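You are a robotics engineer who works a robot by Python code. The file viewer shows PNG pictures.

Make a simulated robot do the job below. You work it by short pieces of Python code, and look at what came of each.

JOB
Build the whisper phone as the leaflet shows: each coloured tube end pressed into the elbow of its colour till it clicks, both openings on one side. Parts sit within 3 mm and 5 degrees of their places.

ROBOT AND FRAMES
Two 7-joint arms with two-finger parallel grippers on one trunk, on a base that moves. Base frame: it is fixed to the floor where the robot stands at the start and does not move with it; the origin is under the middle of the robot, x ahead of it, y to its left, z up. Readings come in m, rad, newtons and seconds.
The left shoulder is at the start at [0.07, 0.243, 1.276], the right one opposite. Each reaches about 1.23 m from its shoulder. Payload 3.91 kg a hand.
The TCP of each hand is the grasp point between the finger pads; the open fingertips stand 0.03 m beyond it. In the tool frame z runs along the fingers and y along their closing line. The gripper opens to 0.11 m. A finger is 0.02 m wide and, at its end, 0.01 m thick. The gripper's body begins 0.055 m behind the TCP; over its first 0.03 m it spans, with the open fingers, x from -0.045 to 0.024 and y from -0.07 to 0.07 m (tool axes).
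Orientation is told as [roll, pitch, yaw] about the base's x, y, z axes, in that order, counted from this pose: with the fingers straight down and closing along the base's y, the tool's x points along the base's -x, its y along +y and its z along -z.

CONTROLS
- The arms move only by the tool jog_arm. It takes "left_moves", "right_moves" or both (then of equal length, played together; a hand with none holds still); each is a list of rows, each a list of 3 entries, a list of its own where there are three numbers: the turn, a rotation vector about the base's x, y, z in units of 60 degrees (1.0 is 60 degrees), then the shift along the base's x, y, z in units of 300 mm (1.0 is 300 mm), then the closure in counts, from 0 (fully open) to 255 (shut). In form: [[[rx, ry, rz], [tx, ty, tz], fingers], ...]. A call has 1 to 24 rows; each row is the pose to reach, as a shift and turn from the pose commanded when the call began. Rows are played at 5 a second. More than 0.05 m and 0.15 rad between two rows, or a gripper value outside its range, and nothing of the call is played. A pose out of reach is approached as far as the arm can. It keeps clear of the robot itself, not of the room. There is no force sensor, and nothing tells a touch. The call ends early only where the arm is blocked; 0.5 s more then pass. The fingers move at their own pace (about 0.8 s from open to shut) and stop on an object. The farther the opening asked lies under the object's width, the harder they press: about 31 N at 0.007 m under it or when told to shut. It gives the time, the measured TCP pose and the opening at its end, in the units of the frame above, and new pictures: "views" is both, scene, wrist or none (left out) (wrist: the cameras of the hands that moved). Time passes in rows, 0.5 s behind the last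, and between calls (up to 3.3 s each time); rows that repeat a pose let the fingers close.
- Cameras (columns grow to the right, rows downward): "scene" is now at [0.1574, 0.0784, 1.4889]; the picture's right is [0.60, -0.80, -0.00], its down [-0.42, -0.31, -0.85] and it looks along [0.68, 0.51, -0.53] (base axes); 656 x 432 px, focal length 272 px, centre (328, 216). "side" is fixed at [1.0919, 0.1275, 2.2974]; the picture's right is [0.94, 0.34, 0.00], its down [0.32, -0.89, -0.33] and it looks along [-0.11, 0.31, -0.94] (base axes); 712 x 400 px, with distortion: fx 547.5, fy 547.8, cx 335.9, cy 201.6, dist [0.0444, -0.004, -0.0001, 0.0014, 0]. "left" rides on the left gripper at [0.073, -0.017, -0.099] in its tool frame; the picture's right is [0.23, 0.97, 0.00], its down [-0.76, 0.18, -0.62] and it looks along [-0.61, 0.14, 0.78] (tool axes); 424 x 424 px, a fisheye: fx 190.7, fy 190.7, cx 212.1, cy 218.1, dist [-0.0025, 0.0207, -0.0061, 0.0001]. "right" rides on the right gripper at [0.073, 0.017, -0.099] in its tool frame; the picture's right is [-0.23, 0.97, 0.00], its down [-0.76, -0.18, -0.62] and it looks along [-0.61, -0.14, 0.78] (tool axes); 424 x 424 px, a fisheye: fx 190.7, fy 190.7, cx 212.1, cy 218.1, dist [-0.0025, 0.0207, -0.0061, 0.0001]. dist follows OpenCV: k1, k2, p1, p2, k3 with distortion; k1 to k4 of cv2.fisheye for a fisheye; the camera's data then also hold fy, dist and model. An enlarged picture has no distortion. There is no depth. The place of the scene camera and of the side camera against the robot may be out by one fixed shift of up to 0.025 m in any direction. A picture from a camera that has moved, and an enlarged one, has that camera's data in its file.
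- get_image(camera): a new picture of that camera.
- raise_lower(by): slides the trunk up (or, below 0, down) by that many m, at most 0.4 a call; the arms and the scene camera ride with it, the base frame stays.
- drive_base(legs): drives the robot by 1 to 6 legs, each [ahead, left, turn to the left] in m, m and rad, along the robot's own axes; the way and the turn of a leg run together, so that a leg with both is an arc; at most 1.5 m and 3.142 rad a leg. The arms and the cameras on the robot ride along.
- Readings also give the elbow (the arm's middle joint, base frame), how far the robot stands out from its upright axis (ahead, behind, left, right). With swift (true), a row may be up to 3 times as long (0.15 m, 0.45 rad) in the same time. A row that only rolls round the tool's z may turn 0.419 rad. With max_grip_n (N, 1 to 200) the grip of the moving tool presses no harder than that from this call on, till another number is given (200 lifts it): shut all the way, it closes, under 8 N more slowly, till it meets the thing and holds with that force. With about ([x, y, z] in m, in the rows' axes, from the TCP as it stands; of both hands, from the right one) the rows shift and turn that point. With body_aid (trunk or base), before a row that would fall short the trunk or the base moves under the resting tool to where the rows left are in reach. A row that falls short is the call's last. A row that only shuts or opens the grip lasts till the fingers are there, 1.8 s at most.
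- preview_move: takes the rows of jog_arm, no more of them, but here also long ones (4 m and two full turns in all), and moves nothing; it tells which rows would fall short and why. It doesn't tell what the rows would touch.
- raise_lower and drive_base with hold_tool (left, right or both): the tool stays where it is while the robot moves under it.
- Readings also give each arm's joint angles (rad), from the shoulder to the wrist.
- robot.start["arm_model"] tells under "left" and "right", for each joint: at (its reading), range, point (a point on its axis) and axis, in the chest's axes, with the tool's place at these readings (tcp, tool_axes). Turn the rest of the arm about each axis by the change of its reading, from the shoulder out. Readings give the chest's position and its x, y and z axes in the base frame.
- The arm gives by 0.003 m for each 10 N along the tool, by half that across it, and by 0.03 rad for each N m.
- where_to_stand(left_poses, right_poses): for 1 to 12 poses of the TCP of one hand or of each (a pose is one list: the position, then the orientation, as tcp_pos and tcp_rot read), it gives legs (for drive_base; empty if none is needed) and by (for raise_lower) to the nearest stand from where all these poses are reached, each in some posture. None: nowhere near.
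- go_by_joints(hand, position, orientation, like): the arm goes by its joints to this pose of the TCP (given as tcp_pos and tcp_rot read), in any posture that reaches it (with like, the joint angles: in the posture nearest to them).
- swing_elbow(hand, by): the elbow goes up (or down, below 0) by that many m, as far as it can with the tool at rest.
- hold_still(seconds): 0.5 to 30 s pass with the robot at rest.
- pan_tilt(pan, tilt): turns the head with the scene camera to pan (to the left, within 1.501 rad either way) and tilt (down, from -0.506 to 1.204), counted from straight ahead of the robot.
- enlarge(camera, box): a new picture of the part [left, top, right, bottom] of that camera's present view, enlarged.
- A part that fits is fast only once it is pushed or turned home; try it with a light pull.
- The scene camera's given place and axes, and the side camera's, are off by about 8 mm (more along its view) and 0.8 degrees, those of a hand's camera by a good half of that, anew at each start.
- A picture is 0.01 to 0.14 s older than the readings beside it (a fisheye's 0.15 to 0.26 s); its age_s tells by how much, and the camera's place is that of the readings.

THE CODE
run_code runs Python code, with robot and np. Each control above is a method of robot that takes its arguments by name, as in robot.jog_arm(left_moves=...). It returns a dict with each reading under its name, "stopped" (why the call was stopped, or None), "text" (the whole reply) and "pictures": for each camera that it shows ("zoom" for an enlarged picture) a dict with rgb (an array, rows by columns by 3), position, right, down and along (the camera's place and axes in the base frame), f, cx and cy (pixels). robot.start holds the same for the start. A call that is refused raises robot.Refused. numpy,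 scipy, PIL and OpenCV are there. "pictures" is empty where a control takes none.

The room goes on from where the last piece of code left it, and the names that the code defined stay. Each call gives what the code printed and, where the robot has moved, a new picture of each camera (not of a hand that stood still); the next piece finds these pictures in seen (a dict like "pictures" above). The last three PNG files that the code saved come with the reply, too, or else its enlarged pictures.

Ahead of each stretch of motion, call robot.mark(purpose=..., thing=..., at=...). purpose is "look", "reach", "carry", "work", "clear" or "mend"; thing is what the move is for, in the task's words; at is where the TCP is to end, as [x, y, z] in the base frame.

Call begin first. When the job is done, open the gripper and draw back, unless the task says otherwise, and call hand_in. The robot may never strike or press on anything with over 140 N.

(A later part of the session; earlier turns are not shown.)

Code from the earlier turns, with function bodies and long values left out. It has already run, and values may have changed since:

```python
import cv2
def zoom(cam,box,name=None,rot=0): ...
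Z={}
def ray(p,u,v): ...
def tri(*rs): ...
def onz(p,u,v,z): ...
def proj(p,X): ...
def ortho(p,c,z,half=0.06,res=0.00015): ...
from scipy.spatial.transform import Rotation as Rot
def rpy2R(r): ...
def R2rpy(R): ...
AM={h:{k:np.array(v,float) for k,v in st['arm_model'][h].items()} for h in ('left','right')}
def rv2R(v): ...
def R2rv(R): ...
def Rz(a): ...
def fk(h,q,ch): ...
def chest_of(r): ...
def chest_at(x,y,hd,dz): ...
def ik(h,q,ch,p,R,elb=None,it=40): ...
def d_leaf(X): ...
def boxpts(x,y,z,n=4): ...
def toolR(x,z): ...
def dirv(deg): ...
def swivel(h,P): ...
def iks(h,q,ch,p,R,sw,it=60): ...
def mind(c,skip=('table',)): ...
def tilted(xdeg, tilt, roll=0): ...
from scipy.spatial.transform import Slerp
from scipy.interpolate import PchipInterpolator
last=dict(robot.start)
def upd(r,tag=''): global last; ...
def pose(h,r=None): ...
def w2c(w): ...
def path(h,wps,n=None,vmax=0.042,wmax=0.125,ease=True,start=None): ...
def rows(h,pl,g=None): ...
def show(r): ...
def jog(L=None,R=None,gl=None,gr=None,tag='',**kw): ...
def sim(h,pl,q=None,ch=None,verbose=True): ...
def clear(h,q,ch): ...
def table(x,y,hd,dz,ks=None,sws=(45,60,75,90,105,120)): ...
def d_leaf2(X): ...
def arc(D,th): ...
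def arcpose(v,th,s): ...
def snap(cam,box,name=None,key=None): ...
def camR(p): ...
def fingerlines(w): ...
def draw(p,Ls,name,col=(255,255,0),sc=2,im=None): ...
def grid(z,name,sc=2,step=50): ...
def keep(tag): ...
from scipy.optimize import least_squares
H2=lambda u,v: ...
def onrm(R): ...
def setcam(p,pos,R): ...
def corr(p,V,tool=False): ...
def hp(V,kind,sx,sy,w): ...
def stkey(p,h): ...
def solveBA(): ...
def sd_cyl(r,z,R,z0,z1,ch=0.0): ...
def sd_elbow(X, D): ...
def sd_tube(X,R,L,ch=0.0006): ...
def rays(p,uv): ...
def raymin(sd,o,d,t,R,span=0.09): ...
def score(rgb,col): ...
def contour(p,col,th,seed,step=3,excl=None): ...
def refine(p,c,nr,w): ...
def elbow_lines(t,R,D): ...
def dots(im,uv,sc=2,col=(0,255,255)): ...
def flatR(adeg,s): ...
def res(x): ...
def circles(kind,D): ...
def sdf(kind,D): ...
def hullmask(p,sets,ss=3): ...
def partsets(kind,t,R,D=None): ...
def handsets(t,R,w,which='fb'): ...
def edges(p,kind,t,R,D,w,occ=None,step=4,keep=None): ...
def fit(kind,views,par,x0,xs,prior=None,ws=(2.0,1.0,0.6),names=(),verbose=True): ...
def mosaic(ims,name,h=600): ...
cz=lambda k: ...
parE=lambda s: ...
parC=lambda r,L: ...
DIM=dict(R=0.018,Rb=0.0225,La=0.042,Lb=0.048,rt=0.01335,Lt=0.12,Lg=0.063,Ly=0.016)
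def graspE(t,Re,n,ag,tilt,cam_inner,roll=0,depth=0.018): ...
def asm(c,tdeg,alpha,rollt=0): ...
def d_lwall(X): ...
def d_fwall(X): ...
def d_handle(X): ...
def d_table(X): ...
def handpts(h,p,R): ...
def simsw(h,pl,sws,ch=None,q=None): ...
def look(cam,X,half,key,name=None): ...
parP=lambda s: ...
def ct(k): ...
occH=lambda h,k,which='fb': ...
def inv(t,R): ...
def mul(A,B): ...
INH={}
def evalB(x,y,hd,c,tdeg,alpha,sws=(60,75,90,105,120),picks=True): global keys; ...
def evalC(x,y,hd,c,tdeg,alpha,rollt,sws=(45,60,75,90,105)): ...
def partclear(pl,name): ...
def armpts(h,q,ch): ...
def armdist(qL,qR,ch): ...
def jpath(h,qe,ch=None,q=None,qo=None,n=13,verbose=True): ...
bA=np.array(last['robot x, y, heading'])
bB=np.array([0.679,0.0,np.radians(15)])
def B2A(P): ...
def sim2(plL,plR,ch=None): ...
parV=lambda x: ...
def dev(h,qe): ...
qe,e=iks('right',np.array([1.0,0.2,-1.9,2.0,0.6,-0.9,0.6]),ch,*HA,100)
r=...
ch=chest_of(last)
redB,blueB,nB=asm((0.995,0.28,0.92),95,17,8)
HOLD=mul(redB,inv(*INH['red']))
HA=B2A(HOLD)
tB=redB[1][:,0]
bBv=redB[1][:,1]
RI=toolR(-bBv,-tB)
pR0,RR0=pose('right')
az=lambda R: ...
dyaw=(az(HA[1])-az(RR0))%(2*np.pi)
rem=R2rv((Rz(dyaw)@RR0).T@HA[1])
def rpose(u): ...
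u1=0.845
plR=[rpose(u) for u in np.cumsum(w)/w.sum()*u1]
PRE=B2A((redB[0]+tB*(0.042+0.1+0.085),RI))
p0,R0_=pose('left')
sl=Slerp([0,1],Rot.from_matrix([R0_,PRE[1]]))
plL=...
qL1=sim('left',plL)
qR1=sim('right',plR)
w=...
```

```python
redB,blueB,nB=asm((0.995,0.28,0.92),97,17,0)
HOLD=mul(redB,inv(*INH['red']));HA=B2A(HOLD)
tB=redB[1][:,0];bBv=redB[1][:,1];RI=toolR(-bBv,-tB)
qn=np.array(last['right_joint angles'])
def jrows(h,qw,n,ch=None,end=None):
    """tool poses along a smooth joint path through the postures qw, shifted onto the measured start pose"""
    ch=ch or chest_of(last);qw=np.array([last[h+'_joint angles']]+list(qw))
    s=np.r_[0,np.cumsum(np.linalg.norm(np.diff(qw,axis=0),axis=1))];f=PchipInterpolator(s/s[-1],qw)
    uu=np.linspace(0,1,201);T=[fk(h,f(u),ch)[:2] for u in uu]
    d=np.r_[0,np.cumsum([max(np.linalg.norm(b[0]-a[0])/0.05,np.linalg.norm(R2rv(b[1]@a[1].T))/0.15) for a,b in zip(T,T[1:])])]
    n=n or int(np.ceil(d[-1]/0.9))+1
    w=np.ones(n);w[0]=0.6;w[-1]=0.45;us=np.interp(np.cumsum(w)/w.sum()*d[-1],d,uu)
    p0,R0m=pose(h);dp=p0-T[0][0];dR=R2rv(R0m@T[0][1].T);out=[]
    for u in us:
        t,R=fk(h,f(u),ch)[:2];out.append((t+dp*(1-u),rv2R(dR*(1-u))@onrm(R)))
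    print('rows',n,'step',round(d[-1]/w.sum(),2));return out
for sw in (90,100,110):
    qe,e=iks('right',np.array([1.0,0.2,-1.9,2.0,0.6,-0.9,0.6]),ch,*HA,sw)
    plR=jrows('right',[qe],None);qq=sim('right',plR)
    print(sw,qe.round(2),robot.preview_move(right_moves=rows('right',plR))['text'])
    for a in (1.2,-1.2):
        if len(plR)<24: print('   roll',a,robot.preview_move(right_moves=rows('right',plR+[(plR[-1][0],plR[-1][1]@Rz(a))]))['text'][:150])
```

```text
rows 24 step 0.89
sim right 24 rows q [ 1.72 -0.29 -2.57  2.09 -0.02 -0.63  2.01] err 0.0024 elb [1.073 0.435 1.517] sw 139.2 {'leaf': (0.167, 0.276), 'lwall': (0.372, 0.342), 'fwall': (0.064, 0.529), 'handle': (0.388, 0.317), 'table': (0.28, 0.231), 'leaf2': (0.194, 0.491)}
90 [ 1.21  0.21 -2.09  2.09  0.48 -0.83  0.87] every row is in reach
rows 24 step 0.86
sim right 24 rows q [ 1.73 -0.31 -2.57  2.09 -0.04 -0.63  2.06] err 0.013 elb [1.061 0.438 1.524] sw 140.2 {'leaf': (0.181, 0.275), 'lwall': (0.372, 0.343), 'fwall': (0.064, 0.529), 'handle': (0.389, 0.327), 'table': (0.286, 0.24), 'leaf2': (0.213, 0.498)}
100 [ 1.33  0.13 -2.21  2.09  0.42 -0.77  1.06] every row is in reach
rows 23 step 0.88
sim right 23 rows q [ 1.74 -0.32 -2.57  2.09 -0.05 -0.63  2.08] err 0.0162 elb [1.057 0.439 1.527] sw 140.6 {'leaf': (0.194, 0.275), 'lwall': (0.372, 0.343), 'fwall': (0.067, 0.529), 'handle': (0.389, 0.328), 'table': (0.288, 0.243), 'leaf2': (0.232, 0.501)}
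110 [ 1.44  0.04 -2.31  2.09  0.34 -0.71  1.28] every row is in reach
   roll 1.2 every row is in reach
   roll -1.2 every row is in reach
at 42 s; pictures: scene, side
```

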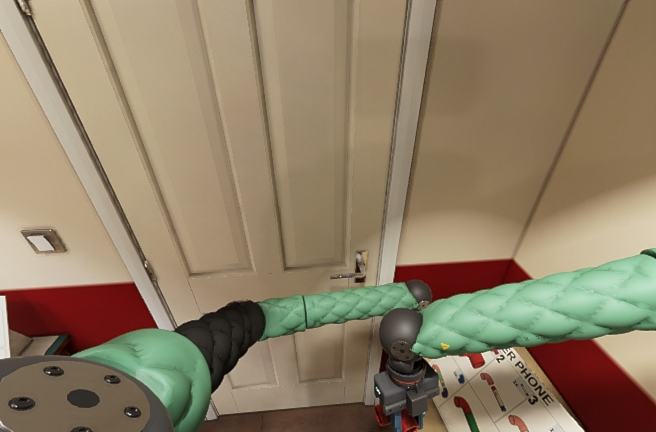

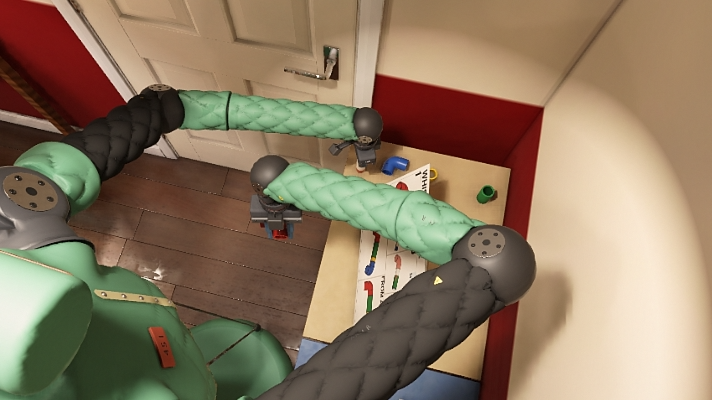

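```python
sim2(None,plR)
robot.mark(purpose='carry',thing='red elbow',at=HOLD[0].tolist())
r=jog(R=plR,tag='flip')
print(clear('right',np.array(last['right_joint angles']),chest_of(last)))
```

```text
arm-arm [0.12 0.12 0.12 0.12 0.13 0.13 0.14 0.14 0.14 0.13 0.12 0.11 0.11 0.11 0.11 0.11 0.11 0.12 0.13 0.14 0.15 0.16 0.17]
stopped: None clock 46.8
left [0.9379, 0.7533, 0.8589] [0.003, -0.001, 0.517] w 0.0257 q [ 0.635  0.592 -0.96   1.517  0.831 -1.501  0.264] elb [0.4605, 0.5881, 1.1142] sw 60.6
right [0.7284, 0.43, 0.9426] [-0.003, -0.592, 2.395] w 0.0354 q [ 1.674 -0.222 -2.532  2.105  0.054 -0.658  1.874] elb [1.1027, 0.4249, 1.499] sw 134.2
base [0.6788, -0.0003, 0.963] chest [0.682, 0.009, 1.4751] [-0.921, 0.019]
{'leaf': (0.307, 0.301), 'lwall': (0.432, 0.431), 'fwall': (0.222, 0.588), 'handle': (0.427, 0.38), 'table': (0.281, 0.23), 'leaf2': (0.483, 0.486)}
at 47 s; pictures: scene, right, side
```

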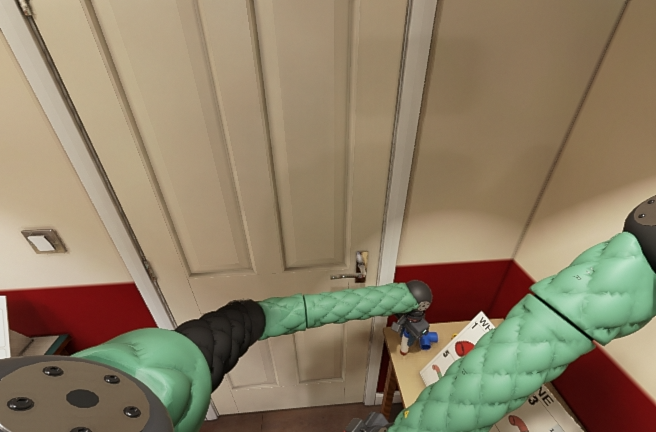

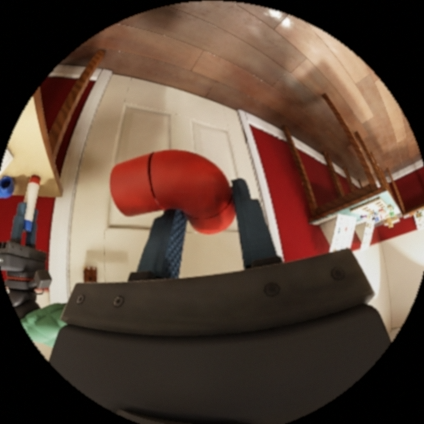

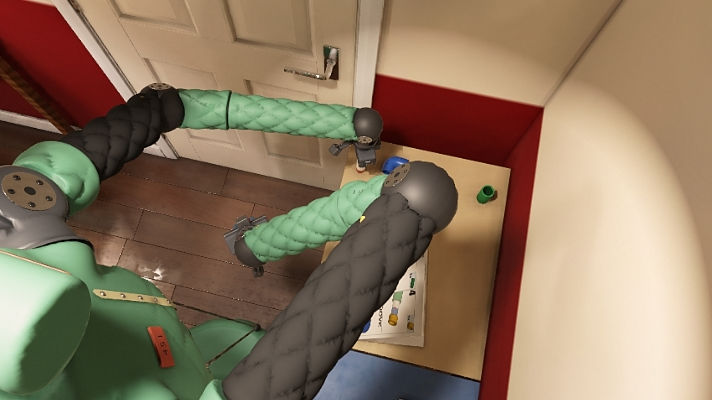

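```python
ch=chest_of(last)
redA=mul(pose('right'),INH['red']);tA=redA[1][:,0];bA_=redA[1][:,1]
PRE=(redA[0]+tA*(0.042+0.1+0.06),toolR(-bA_,-tA));print(PRE[0])
p0,R0_=pose('left');sl=Slerp([0,1],Rot.from_matrix([R0_,PRE[1]]))
plL=path('left',[(p0+[-0.003,-0.004,0.035],R0_),((0.86,0.71,0.915),sl(0.12).as_matrix()),((0.71,0.645,0.93),sl(0.5).as_matrix()),PRE])
qL1=sim('left',plL);print(partclear(plL,'tube'));sim2(plL,None)
tipd=[np.linalg.norm(mul(P,INH['tube'])[0]-(redA[0]+tA*0.042)) for P in plL];print(np.round(tipd,3))
bB=np.array([0.685,-0.025,np.radians(15)])
qR1=np.array(last['right_joint angles'])
for h,q in (('left',qL1),('right',qR1)):
    w={}
    for u in np.linspace(0,1,21):
        for k,v in clear(h,q,chest_at(*(bA+(bB-bA)*u),0.2)).items(): w[k]=min(w.get(k,9),min(v))
    print(h,'rides',w)
print(robot.preview_move(left_moves=rows('left',plL))['text'])
```

```text
[0.6006 0.5492 0.9757]
sim left 14 rows q [-0.37  1.18 -0.27  1.92  2.37 -1.15 -0.36] err 0.0 elb [0.09  0.441 1.263] sw 96.2 {'leaf': (0.111, 0.054), 'lwall': (0.112, 0.096), 'fwall': (0.393, 0.391), 'handle': (0.078, 0.079), 'table': (0.195, 0.095), 'leaf2': (0.648, 0.616)}
{'leaf': 0.068, 'table': 0.025}
arm-arm [0.19 0.2  0.19 0.18 0.17 0.15 0.13 0.12 0.11 0.11 0.12 0.13 0.13 0.13]
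[0.406 0.381 0.338 0.3   0.264 0.23  0.199 0.17  0.141 0.114 0.09  0.07  0.062 0.06 ]
left rides {'leaf': 0.1, 'lwall': 0.095, 'fwall': 0.384, 'handle': 0.089, 'table': 0.168, 'leaf2': 0.396}
right rides {'leaf': 0.102, 'lwall': 0.422, 'fwall': 0.09, 'handle': 0.371, 'table': 0.16, 'leaf2': 0.264}
every row is in reach
at 47 s; pictures: scene, side
```

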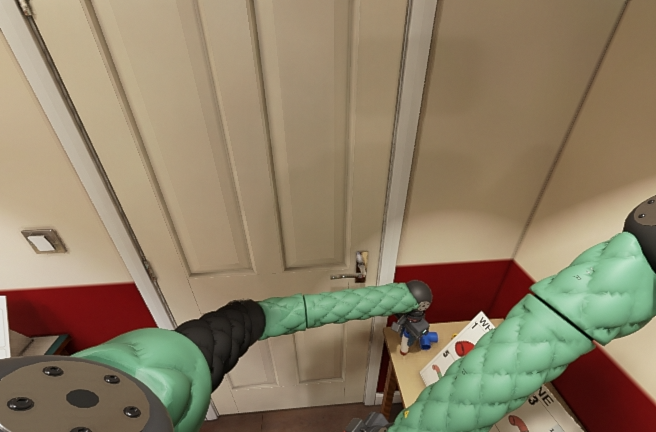

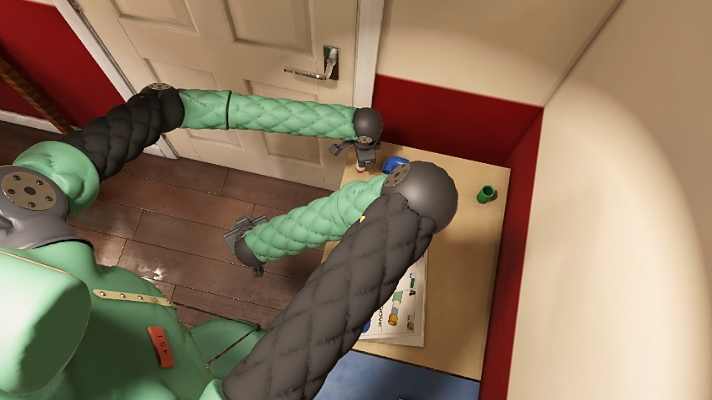

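```python
PRE=(redA[0]+tA*(0.042+0.1+0.025),toolR(-bA_,-tA))
plL=path('left',[(p0+[-0.003,-0.004,0.035],R0_),((0.86,0.71,0.915),sl(0.12).as_matrix()),((0.71,0.645,0.93),sl(0.5).as_matrix()),(PRE[0]+tA*0.025,PRE[1]),PRE])
qL1=sim('left',plL);sim2(plL,None)
tipd=[np.linalg.norm(mul(P,INH['tube'])[0]-(redA[0]+tA*0.042)) for P in plL];print(np.round(tipd,3));assert min(tipd)>0.02
robot.mark(purpose='carry',thing='tube',at=PRE[0].tolist())
r=jog(L=plL,tag='tube carry')
assert r['stopped'] is None
bA=np.array(last['robot x, y, heading']);wmin=9
for h in AM:
    w={}
    for u in np.linspace(0,1,21):
        for k,v in clear(h,np.array(last[h+'_joint angles']),chest_at(*(bA+(bB-bA)*u),0.2)).items(): w[k]=min(w.get(k,9),min(v))
    print(h,'rides',w);wmin=min(wmin,*w.values())
assert wmin>0.05
th=bB[2]-bA[2];v=arc((Rz(-bA[2])@np.r_[bB[:2]-bA[:2],0])[:2],th)
robot.mark(purpose='carry',thing='tube and red elbow, to over the table',at=[0.98,0.42,0.97])
r=upd(robot.drive_base(legs=[[float(v[0]),float(v[1]),float(th)]]),'turn');show(r);print(r['text'][-80:])
```

```text
sim left 15 rows q [-0.34  1.14 -0.32  1.95  2.32 -1.11 -0.33] err 0.0 elb [0.098 0.436 1.242] sw 93.4 {'leaf': (0.111, 0.054), 'lwall': (0.112, 0.095), 'fwall': (0.393, 0.391), 'handle': (0.078, 0.079), 'table': (0.195, 0.095), 'leaf2': (0.647, 0.616)}
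arm-arm [0.19 0.2  0.19 0.18 0.17 0.16 0.14 0.12 0.11 0.11 0.12 0.13 0.12 0.11 0.1 ]
[0.406 0.383 0.341 0.304 0.269 0.235 0.204 0.175 0.147 0.119 0.094 0.074 0.058 0.043 0.025]
stopped: None clock 50.3
left [0.6241, 0.5265, 0.9659] [-1.278, -0.002, 0.818] w 0.0257 q [-0.354  1.141 -0.309  1.972  2.302 -1.098 -0.312] elb [0.0937, 0.4326, 1.2427] sw 93.0
right [0.7279, 0.4299, 0.9429] [-0.005, -0.593, 2.398] w 0.0354 q [ 1.669 -0.215 -2.534  2.1    0.044 -0.651  1.874] elb [1.1048, 0.4225, 1.4969] sw 134.3
base [0.6788, -0.0003, 0.963] chest [0.6768, 0.0082, 1.4766] [-0.921, 0.019]
left rides {'leaf': 0.105, 'lwall': 0.105, 'fwall': 0.387, 'handle': 0.124, 'table': 0.161, 'leaf2': 0.368}
right rides {'leaf': 0.099, 'lwall': 0.421, 'fwall': 0.088, 'handle': 0.37, 'table': 0.158, 'leaf2': 0.261}
stopped: None clock 52.5
left [0.987, 0.4098, 0.9674] [-1.279, -0.001, 0.118] w 0.0257 q [-0.363  1.143 -0.304  1.972  2.309 -1.093 -0.318] elb [0.5241, 0.6817, 1.248] sw 93.4
right [1.0054, 0.2692, 0.9433] [-0.005, -0.593, 1.691] w 0.0354 q [ 1.67  -0.218 -2.534  2.1    0.045 -0.651  1.874] elb [1.2887, 0.0194, 1.4974] sw 134.3
base [0.688, -0.032, 0.252] chest [0.6941, -0.0228, 1.4759] [-0.922, 0.018]
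[-0.2514, 0.9679, -0.0045], [0.0052, 0.006, 1.0]]
head pan, tilt: [0.639, 0.548]
at 52 s; pictures: scene, right, left, side
```

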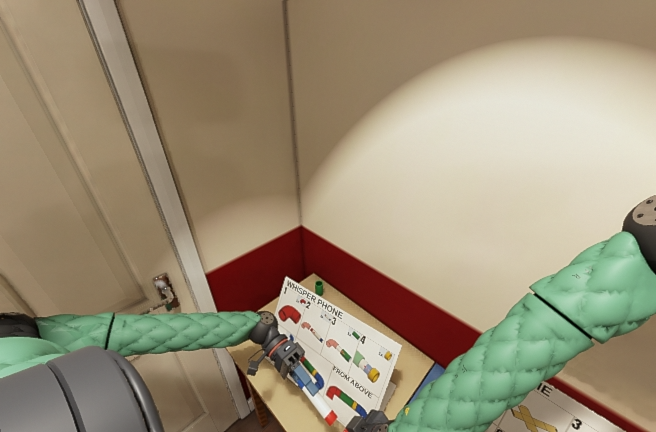

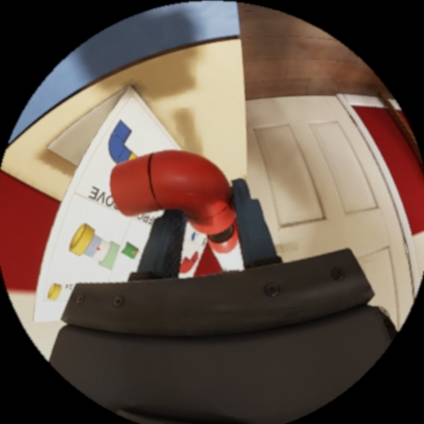

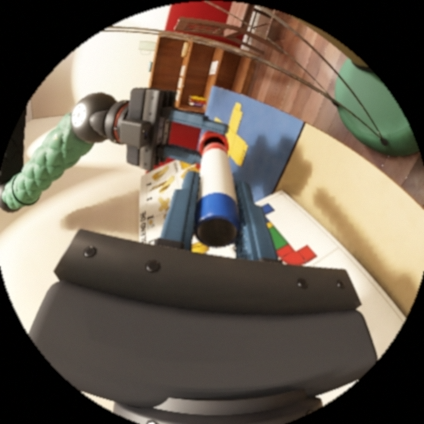

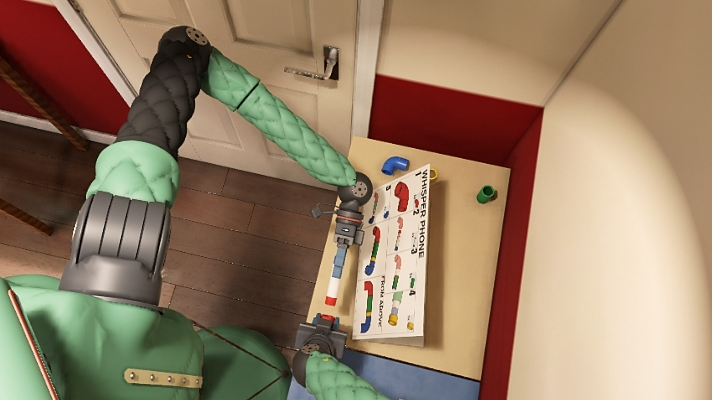

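```python
robot.mark(purpose='look',thing='tube end and red elbow',at=last['left_tcp_pos'])
r=upd(robot.pan_tilt(pan=0.64,tilt=1.0),'head');show(r)
redW=mul(pose('right'),INH['red']);tW=redW[1][:,0];mouth=redW[0]+tW*0.042
tubeW=mul(pose('left'),INH['tube'])
look('scene',mouth+tW*0.05,0.085,'c5');look('side',mouth+tW*0.05,0.085,'s9');look('left',mouth+tW*0.03,0.045,'l6');look('right',mouth+tW*0.0,0.06,'r8')
def ov(k,parts):
    im=None;p=ct(k)
    for kind,(t,R) in parts:
        C=circles(kind,DIM);im=draw(p,[t+c@R.T for c in ([C[0],C[1],C[-2],C[-1]] if kind=='elbow' else C)],None,im=im)
    return im
P_=[('elbow',redW),('tube',tubeW)]
mosaic([ov('c5',P_)],'a.png',800);mosaic([ov('s9',P_)],'b.png',800);mosaic([ov('l6',P_),ov('r8',P_)],'c.png',800)
```

```text
stopped: None clock 53.8
left [0.9866, 0.4103, 0.9673] [-1.279, -0.001, 0.12] w 0.0257 q [-0.36   1.141 -0.305  1.974  2.306 -1.091 -0.314] elb [0.5241, 0.6817, 1.248] sw 93.1
right [1.0054, 0.2697, 0.9432] [-0.005, -0.593, 1.691] w 0.0354 q [ 1.669 -0.215 -2.534  2.1    0.044 -0.651  1.874] elb [1.2887, 0.0194, 1.4974] sw 134.3
base [0.6879, -0.0319, 0.252] chest [0.6922, -0.0192, 1.4754] [-0.922, 0.018]
at 54 s; pictures: scene, side, a.png, b.png, c.png
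```

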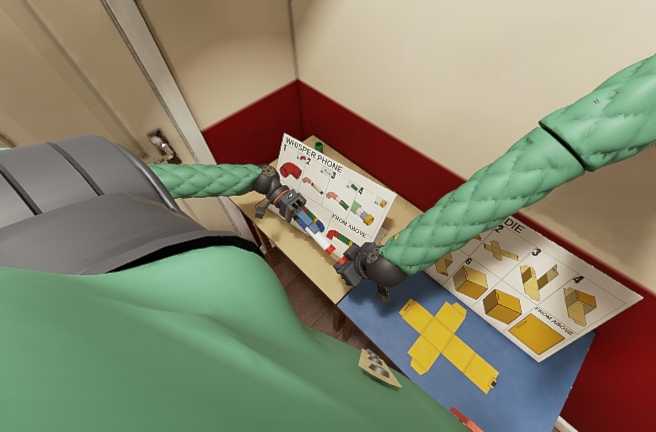

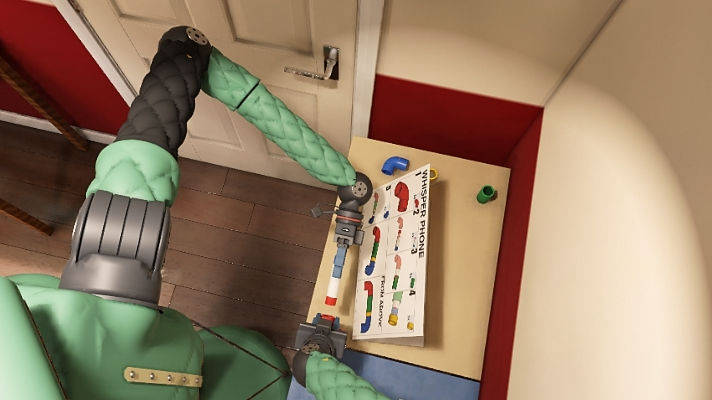

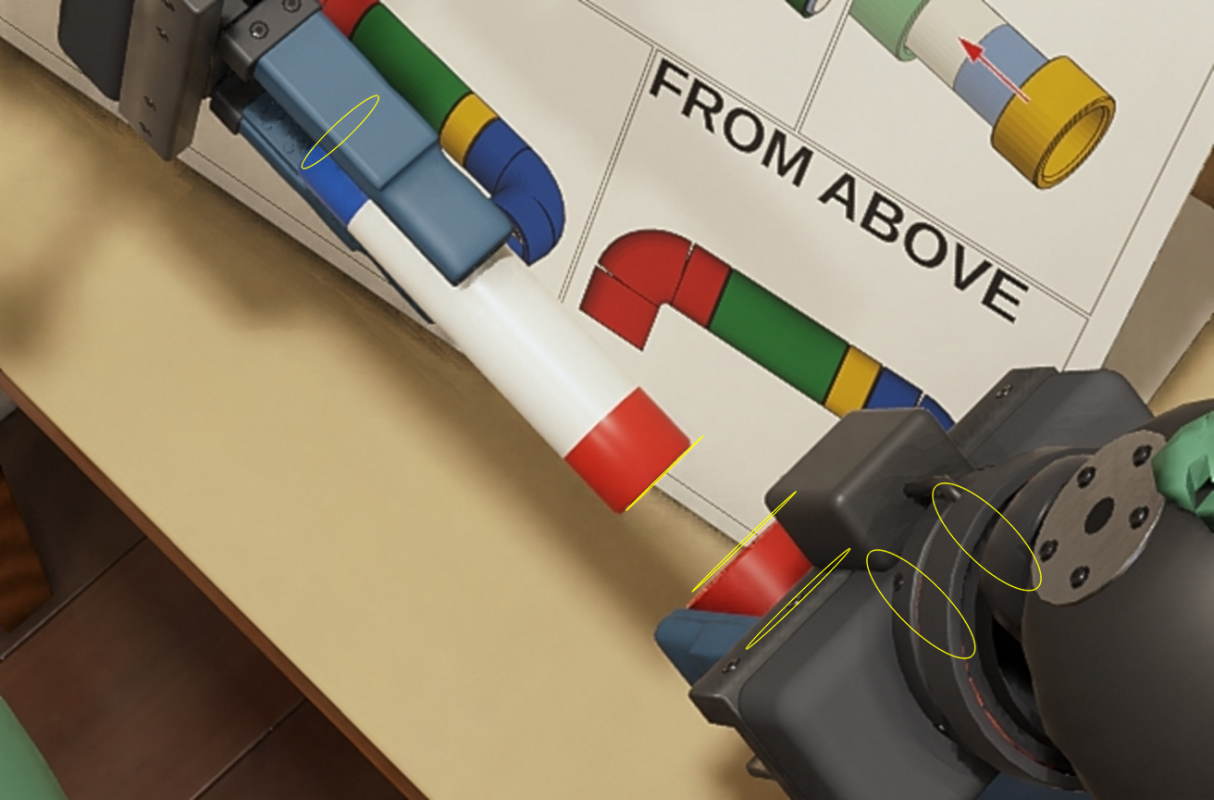

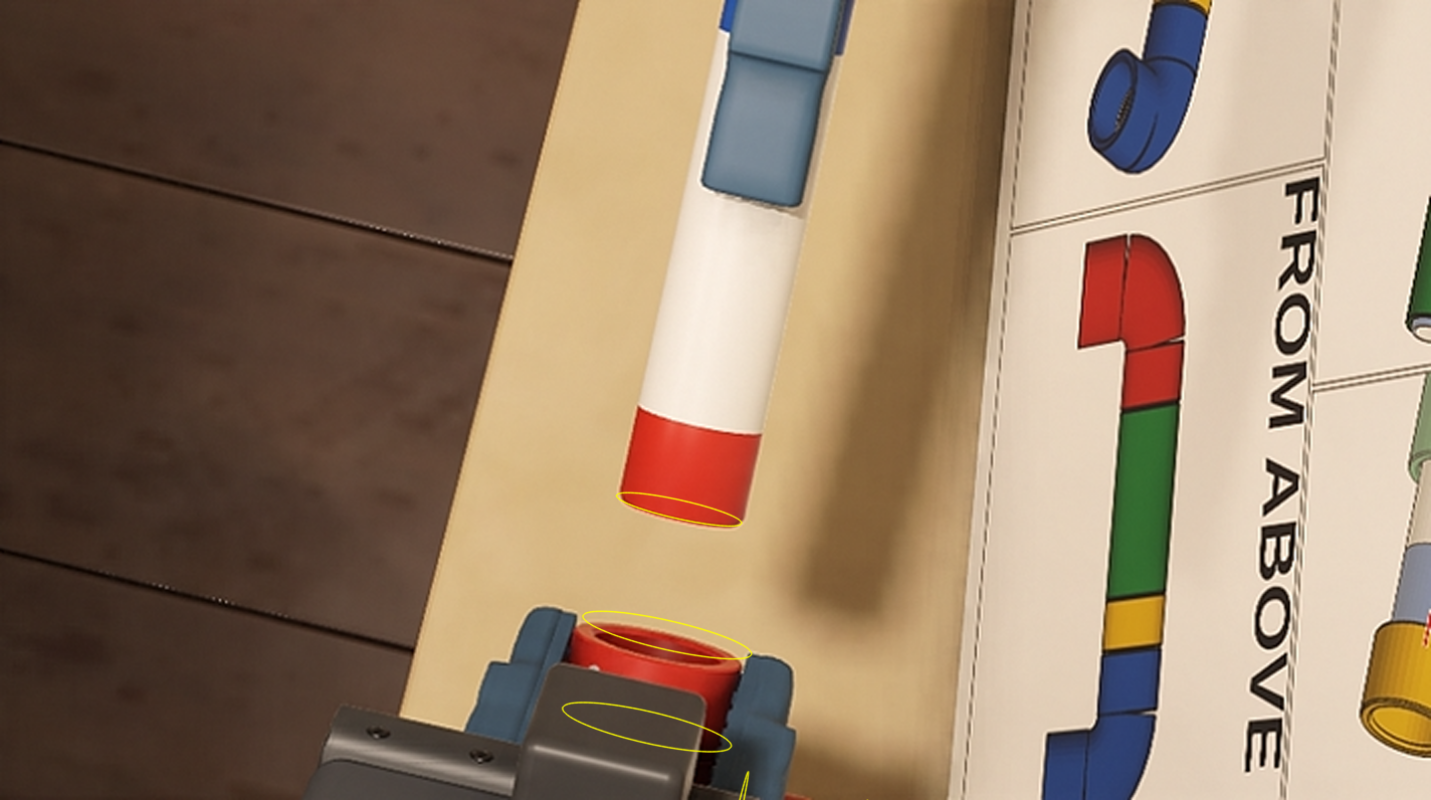

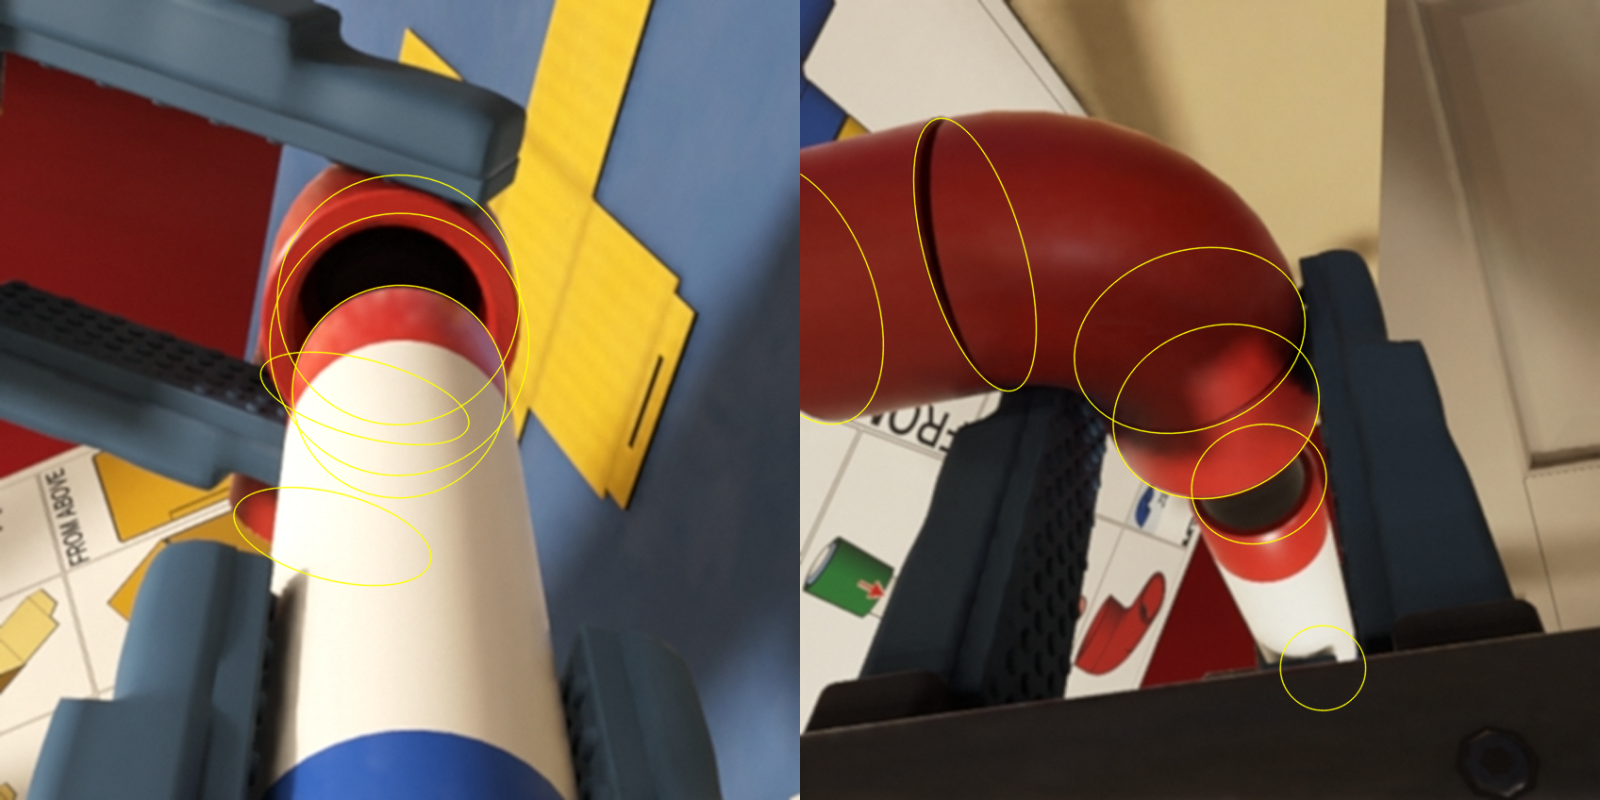

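```python
def feats(kind,D,extra=()):
    """circles (centre,axis,radius) and tube sections whose outline is sought, in part axes"""
    ex,ey,ez=np.eye(3);R=D['R'];Rb=D['Rb']
    if kind=='elbow':
        circ=[(ex*(D['La']-0.0003),ex,R-0.0002),(ey*(D['Lb']-0.0003),ey,R-0.0002)]
        sec=[(ex*a,ex,R) for a in np.linspace(Rb+0.002,D['La']-0.002,9)]+[(ey*a,ey,R) for a in np.linspace(Rb+0.002,D['Lb']-0.002,11)]
        sec+=[(np.array([Rb-Rb*np.sin(p),Rb-Rb*np.cos(p),0]),np.array([np.cos(p),-np.sin(p),0]),R) for p in np.linspace(0.12,np.pi/2-0.12,22)]
    elif kind=='tube':
        r=D['rt'];L=D['Lt'];circ=[(ez*0.0006,ez,r-0.0004),(ez*(L-0.0006),ez,r-0.0004),(ez*D['band'],ez,r),(ez*(L-D['band']),ez,r)]
        sec=[(ez*z,ez,r) for z in np.linspace(0.003,L-0.003,58)]
    else:
        L=D['Lg' if kind=='green' else 'Ly'];circ=[(ez*0.0003,ez,R-0.0002),(ez*(L-0.0003),ez,R-0.0002)]
        sec=[(ez*z,ez,R) for z in np.linspace(0.002,L-0.002,int(L/0.002))]
    return circ+list(extra),sec
def sd_box(X,lo,hi):
    q=np.maximum(np.array(lo)-X,X-np.array(hi));return np.linalg.norm(np.maximum(q,0),axis=-1)+np.minimum(q.max(-1),0)
def hand_sdf(h,w):
    s0=-1 if h=='left' else 1
    def f(X):
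        Y=X.copy();Y[...,1]=np.abs(Y[...,1])
        d=np.minimum(sd_box(Y,(-0.0108,w/2+0.0002,-0.055),(0.0108,w/2+0.012,0.0308)),sd_box(Y,(-0.011,w/2+0.0002,-0.055),(0.011,w/2+0.018,0.010)))
        d=np.minimum(d,sd_box(Y,(-0.0255,-1,-0.10),(0.0255,0.058,-0.053)))
        d=np.minimum(d,sd_box(Y,(-0.048,-1,-0.09),(0,0.019,-0.049)))
        d=np.minimum(d,sd_cyl(np.hypot(X[...,0],X[...,1]),X[...,2],0.042,-0.16,-0.1))
        return np.minimum(d,np.linalg.norm(X-[0,0,-0.19],axis=-1)-0.049)
    def fc(X): return np.minimum(f(X),sd_box(X,(0.03,s0*0.019-0.02,-0.13),(0.098,s0*0.019+0.02,-0.085)))
    return f,fc
def perp(a):
    u=np.cross(a,[0.31,0.53,0.79]);u/=np.linalg.norm(u);return u,np.cross(a,u)
def samples(p,kind,T,D,extra,solids,use=None):
    t,R=T;o=R.T@(p['position']-t);circ,sec=feats(kind,D,extra);X=[];Tg=[];ID=[]
    for j,(c,a,r) in enumerate(circ):
        if use is not None and j not in use: continue
        u,v=perp(a)
        for th in np.linspace(0,2*np.pi,56,endpoint=False):
            X.append(c+r*(u*np.cos(th)+v*np.sin(th)));Tg.append(-u*np.sin(th)+v*np.cos(th));ID.append(j)
    if use is None or 's' in use:
      for c,a,r in sec:
        d=o-c;d=d-a*(d@a);L=np.linalg.norm(d)
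        if L<=r*1.02: continue
        u=d/L;v=np.cross(a,u);ca=r/L
        for s in (-1,1):
            nn=u*ca+s*v*np.sqrt(1-ca*ca);x=c+r*nn;X.append(x);Tg.append(np.cross(nn,(x-o)/np.linalg.norm(x-o)));ID.append(-1)
    X=np.array(X);Tg=np.array(Tg);ID=np.array(ID);W=t+X@R.T
    d=p['position']-W;L=np.linalg.norm(d,axis=1);d/=L[:,None]
    s=np.r_[np.arange(0.002,0.05,0.0015),np.arange(0.05,0.3,0.003)];Q=W[:,None]+np.minimum(s[None],L[:,None]-0.005)[...,None]*d[:,None]
    vis=(-d@p['along'])>0.1
    for nm,f,(ts,Rs) in solids:
        m=f((Q-ts)@Rs).min(1);vis&=m>(-0.00035 if nm=='self' else 0.0005)
    uv=proj(p,W);tg=proj(p,W+1e-4*Tg@R.T)-uv;ln=np.linalg.norm(tg,axis=1);vis&=ln>0.25*1e-4*p['f']/L
    nr=np.c_[tg[:,1],-tg[:,0]]/(ln[:,None]+1e-12)
    return X[vis],uv[vis],nr[vis],ID[vis],L[vis]
def dT(T,d,c=np.zeros(3)):
    R=T[1]@rv2R(d[3:]);return T[0]+T[1]@(c+d[:3])-R@c,R
def joint(parts,views,ws=(3,2,1.2,0.7),verbose=True):
    """parts: name->dict(kind,T,sig(6),c,extra); views: key->dict(sig(6),use={name:[...]})"""
    pn=list(parts);vn=list(views);x=np.zeros(6*(len(pn)+len(vn)))
    sg=np.concatenate([parts[n]['sig'] for n in pn]+[views[k]['sig'] for k in vn]);base={k:views[k].get('p') or ct(k) for k in vn}
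    def state(x):
        Ts={n:dT(parts[n]['T'],x[6*i:6*i+6],parts[n].get('c',np.zeros(3))) for i,n in enumerate(pn)};Cs={}
        for i,k in enumerate(vn):
            d=x[6*(len(pn)+i):][:6];b=base[k];Cs[k]=setcam(b,b['position']+camR(b)@d[:3],camR(b)@rv2R(d[3:]))
        return Ts,Cs
    for wmm in ws:
        Ts,Cs=state(x);M=[]
        for k in vn:
            p=Cs[k];rd=Z[k]['rd'];hs=[]
            for h in AM:
                Th=pose(h,rd);own=[n for n in pn if parts[n].get('hand')==h]
                if own: Th=mul(mul(Ts[own[0]],inv(*parts[own[0]]['T'])),Th)
                hs.append((h,hand_sdf(h,rd[h+'_width'])[0 if p['cam']==h else 1],Th))
            for n in pn:
                use=views[k].get('use',{}).get(n)
                if use==[]: continue
                sol=hs+[('self' if m==n else m,sdf(parts[m]['kind'],DIM),Ts[m]) for m in pn]
                X,uv,nr,ID,L=samples(p,parts[n]['kind'],Ts[n],DIM,parts[n].get('extra',()),sol,use)
                if len(X)==0: continue
                w=max(2,wmm*1e-3*p['f']/np.median(L));H,W=p['rgb'].shape[:2]
                m=(uv[:,0]>w+2)&(uv[:,1]>w+2)&(uv[:,0]<W-w-3)&(uv[:,1]<H-w-3);X,uv,nr,ID,L=X[m],uv[m],nr[m],ID[m],L[m]
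                if len(X)==0: continue
                e,ok=refine(p,uv,nr,w);M.append((k,n,X[ok],e,nr[ok],L[ok]/p['f'],ID[ok]))
        def res(y,raw=False):
            Ts,Cs=state(y*sg);o=[((proj(Cs[k],Ts[n][0]+X@Ts[n][1].T)-e)*nr).sum(1)*sc if len(X) else np.zeros(0) for k,n,X,e,nr,sc,ID in M]
            if raw: return o
            r=np.concatenate(o)/(0.00025*max(1,wmm));r=np.sign(r)*np.sqrt(np.log1p(r*r))*0.6
            return np.r_[r,y]
        s=least_squares(res,x/sg,max_nfev=30);x=s.x*sg
    Ts,Cs=state(x);ims={}
    for (k,n,X,e,nr,sc,ID),r in zip(M,res(s.x,True)):
        if verbose and len(r): print(k,n,{int(j):(int((ID==j).sum()),round(float(np.median(np.abs(r[ID==j])))*1e3,2)) for j in np.unique(ID)})
        im=ims.get(k);im=cv2.resize(Cs[k]['rgb'],None,fx=2,fy=2,interpolation=cv2.INTER_CUBIC) if im is None else im
        if len(X): dots(im,e,col=(0,255,255));dots(im,proj(Cs[k],Ts[n][0]+X@Ts[n][1].T),col=(255,0,255))
        ims[k]=im
    if verbose:
        for i,n in enumerate(pn+vn): print('  d',n,(x[6*i:6*i+3]*1e3).round(2),np.degrees(x[6*i+3:6*i+6]).round(2))
    return Ts,Cs,ims,np.linalg.inv(s.jac.T@s.jac)*np.outer(sg,sg)
DIM['band']=0.02
ex=np.array([1.,0,0])
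BORE=[(ex*(DIM['La']-0.001),ex,0.01375)]
SGH=[.0007]*3+[.003]*3;SGF=[.003]*3+[.002]*3
parts=dict(red=dict(kind='elbow',T=redW,sig=[.002]*3+[.01]*3,c=ex*0.042,extra=BORE,hand='right'),tube=dict(kind='tube',T=tubeW,sig=[.002]*3+[.01]*3,hand='left'))
views=dict(l6=dict(sig=[.0003]*3+[.002]*3),r8=dict(sig=[.002]*3+[.005]*3),s9=dict(sig=SGF),c5=dict(sig=SGF))
Ts,Cs,ims,cov=joint(parts,views)
def rel(Tr,Tt):
    p=Tr[1].T@(Tt[0]-Tr[0]);a=Tr[1].T@Tt[1][:,2];return 'gap %.2f  b %.2f  z(-n) %.2f mm; tilt b %.2f z %.2f deg'%((p[0]-0.042)*1e3,p[1]*1e3,p[2]*1e3,np.degrees(a[1]),np.degrees(a[2]))
print('prior',rel(redW,tubeW));print('fit  ',rel(Ts['red'],Ts['tube']))
mosaic([ims['l6'],ims['r8']],'a.png',848);mosaic([ims['s9']],'b.png',796);mosaic([ims['c5']],'c.png',864)
```

```text
l6 red {-1: (39, 0.26), 0: (35, 0.32), 2: (30, 0.11)}
l6 tube {-1: (67, 0.04), 0: (24, 0.16), 2: (28, 0.09), 3: (16, 0.05)}
r8 red {-1: (72, 0.43), 0: (22, 0.12), 1: (5, 0.03)}
r8 tube {-1: (61, 0.18), 0: (30, 0.39), 2: (30, 0.15)}
s9 tube {-1: (105, 0.18), 0: (24, 0.38), 2: (24, 0.08), 3: (4, 0.35)}
c5 red {0: (27, 0.26)}
c5 tube {-1: (75, 0.07), 0: (24, 0.33), 1: (8, 0.22), 2: (24, 0.14), 3: (8, 0.03)}
  d red [ 1.09 -2.03 -1.32] [ 0.27 -1.25  0.33]
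  d tube [-0.64  0.26  1.85] [ 0.27  0.19 -0.  ]
  d l6 [ 0.02 -0.03  0.16] [-0.14  0.13  0.07]
  d r8 [ 2.27  2.68 -0.05] [ 0.56 -0.08 -0.31]
  d s9 [-0.02 -1.49 -0.93] [0.06 0.   0.06]
  d c5 [ 0.02 -1.64  5.35] [0.04 0.01 0.02]
prior gap 26.05  b -3.19  z(-n) -0.96 mm; tilt b -0.20 z 0.13 deg
fit   gap 26.81  b -1.75  z(-n) 0.33 mm; tilt b -0.50 z -1.45 deg
at 54 s; pictures: a.png, b.png, c.png
```

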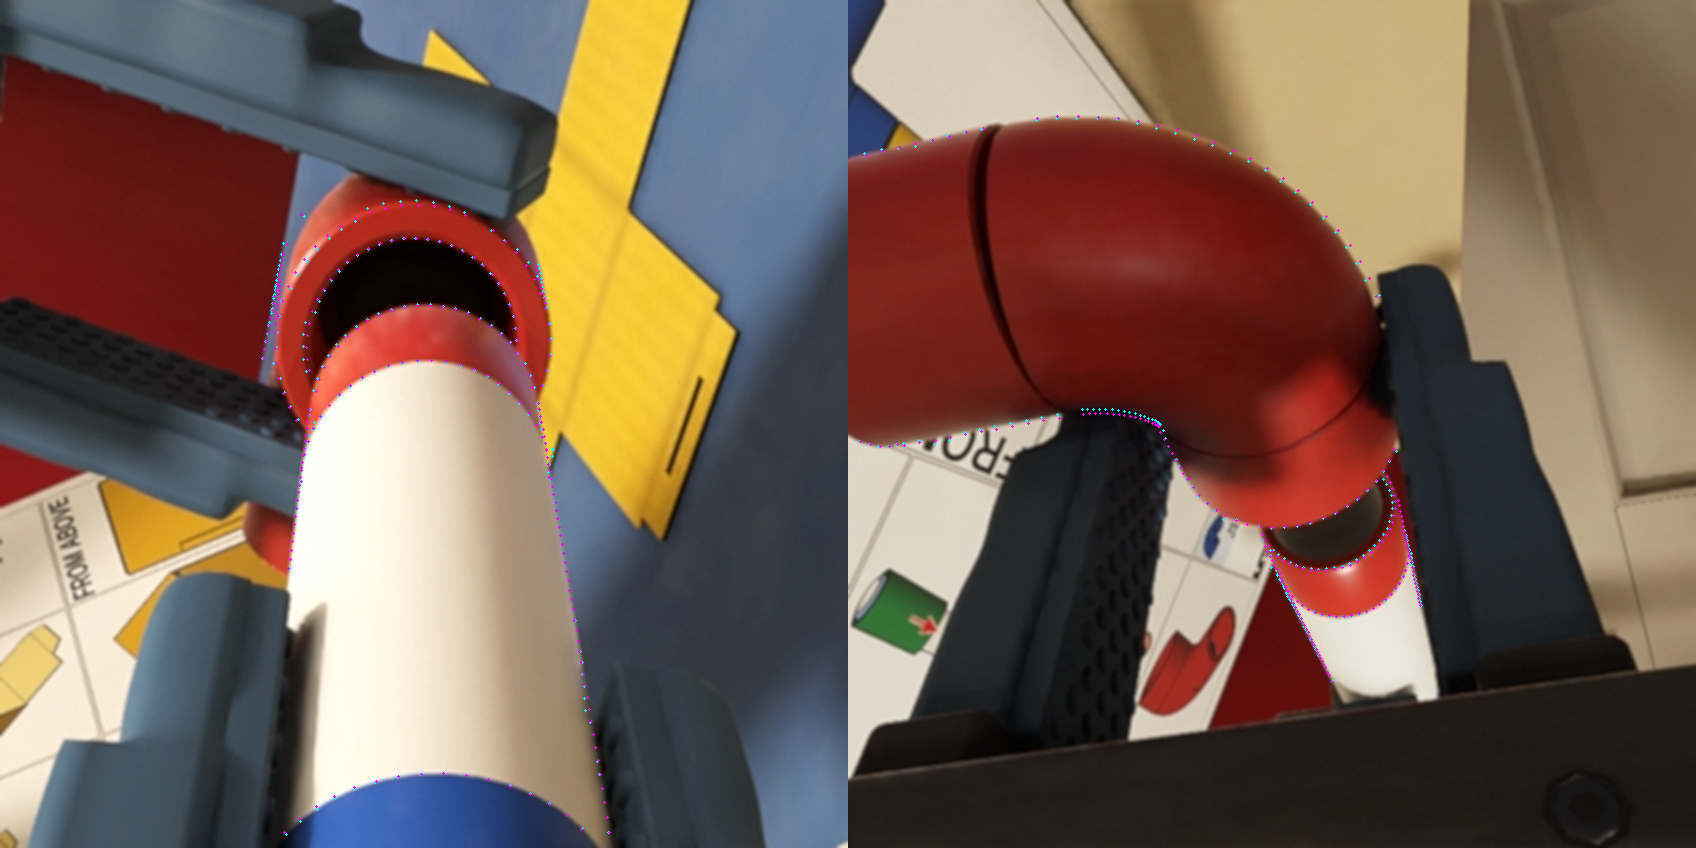

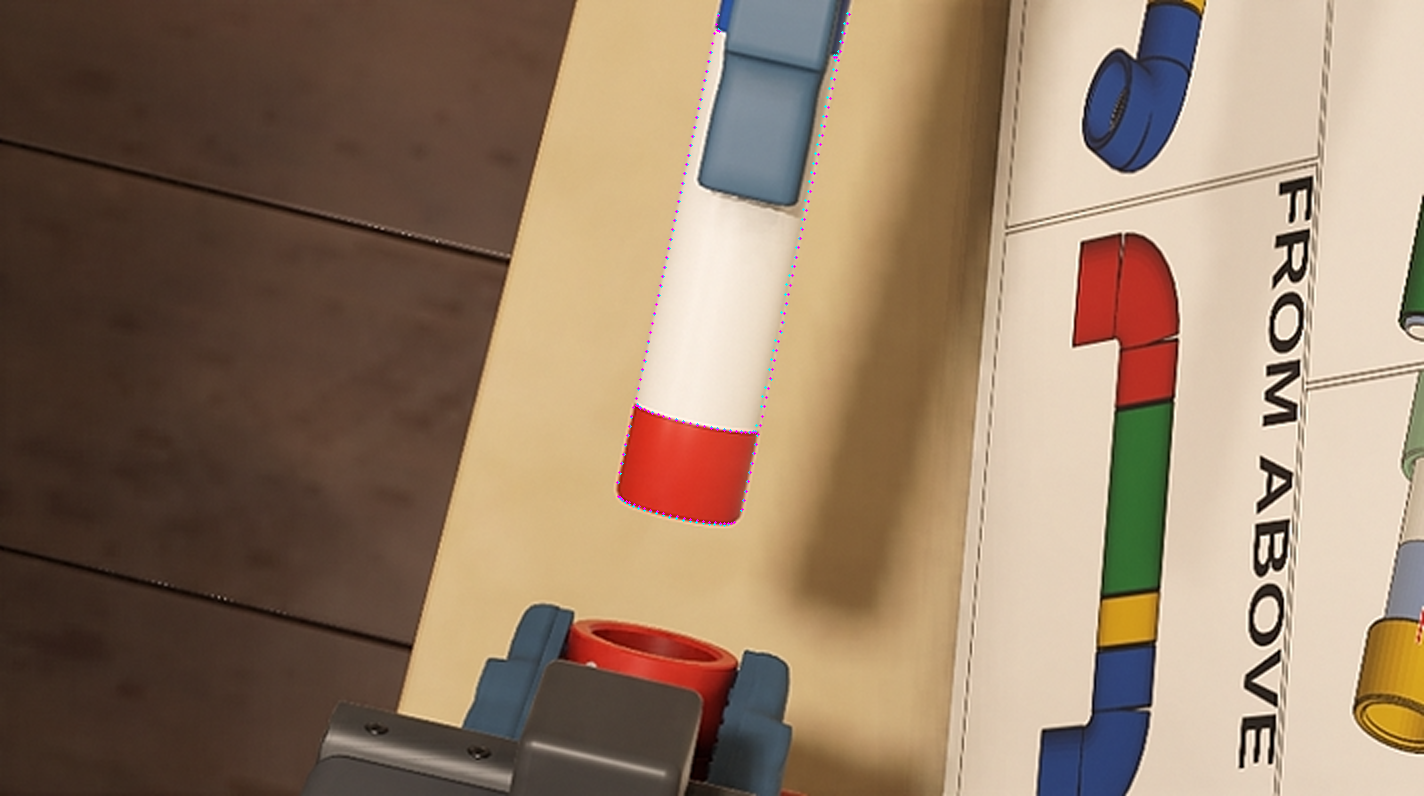

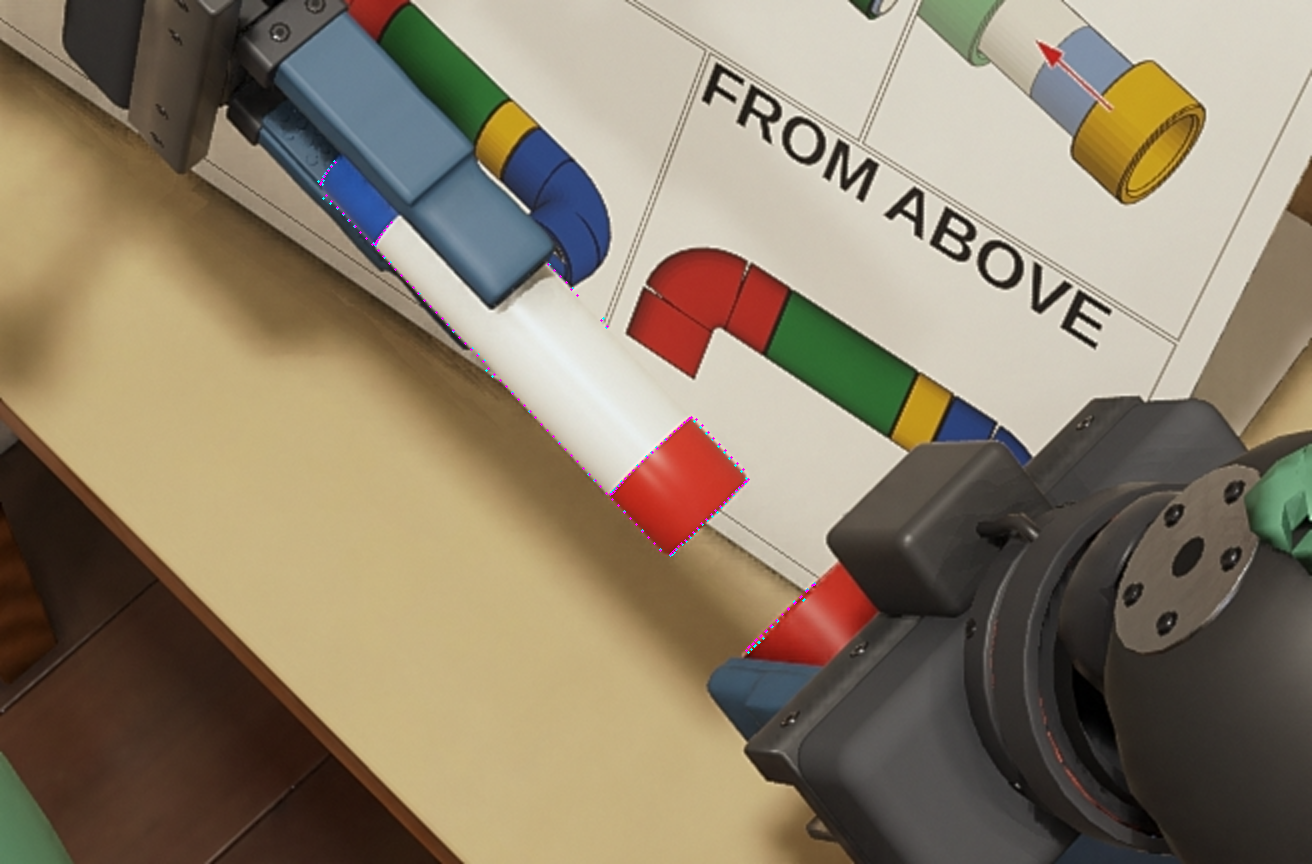

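```python
p=ct('s9');rd=Z['s9']['rd']
for h in AM:
    X,uv,nr,ID,L=samples(p,'elbow',redW,DIM,BORE,[(h,hand_sdf(h,rd[h+'_width'])[1],pose(h,rd))]);print(h,len(X))
X,uv,nr,ID,L=samples(p,'elbow',redW,DIM,BORE,[('self',sdf('elbow',DIM),redW)]);print('self',len(X),np.unique(ID,return_counts=True))
X,uv,nr,ID,L=samples(p,'elbow',redW,DIM,BORE,[('tube',sdf('tube',DIM),tubeW)]);print('tube',len(X))
t,R=pose('right');print(R.T@(p['position']-t))
look('right',mouth-tW*0.02+redW[1][:,1]*0.012,0.06,'r9')
parF=lambda T0:(lambda x:(*dT(T0,x,ex*0.032),DIM))
x9,im=fit('elbow',[dict(p=ct('r9'),occ=occH('right','r9'))],parF(redW),np.zeros(6),np.array([.001]*3+[.01]*3),prior=lambda x:x/np.array([.002]*3+[.03]*3),ws=(1.5,1,.6));print(x9[:3]*1e3,np.degrees(x9[3:]));mosaic(im,'a.png',848)
```

```text
left 229
right 26
self 179 (array([-1,  0,  1]), array([83, 49, 47]))
tube 229
[-0.6267 -0.065  -1.1986]
elbow [ 0.     -0.0001 -0.0001  0.0424 -0.029  -0.0013] med mm [0.074] [125]
[ 0.047  -0.1056 -0.1482] [ 2.4312 -1.6618 -0.0763]
at 54 s; pictures: a.png
```

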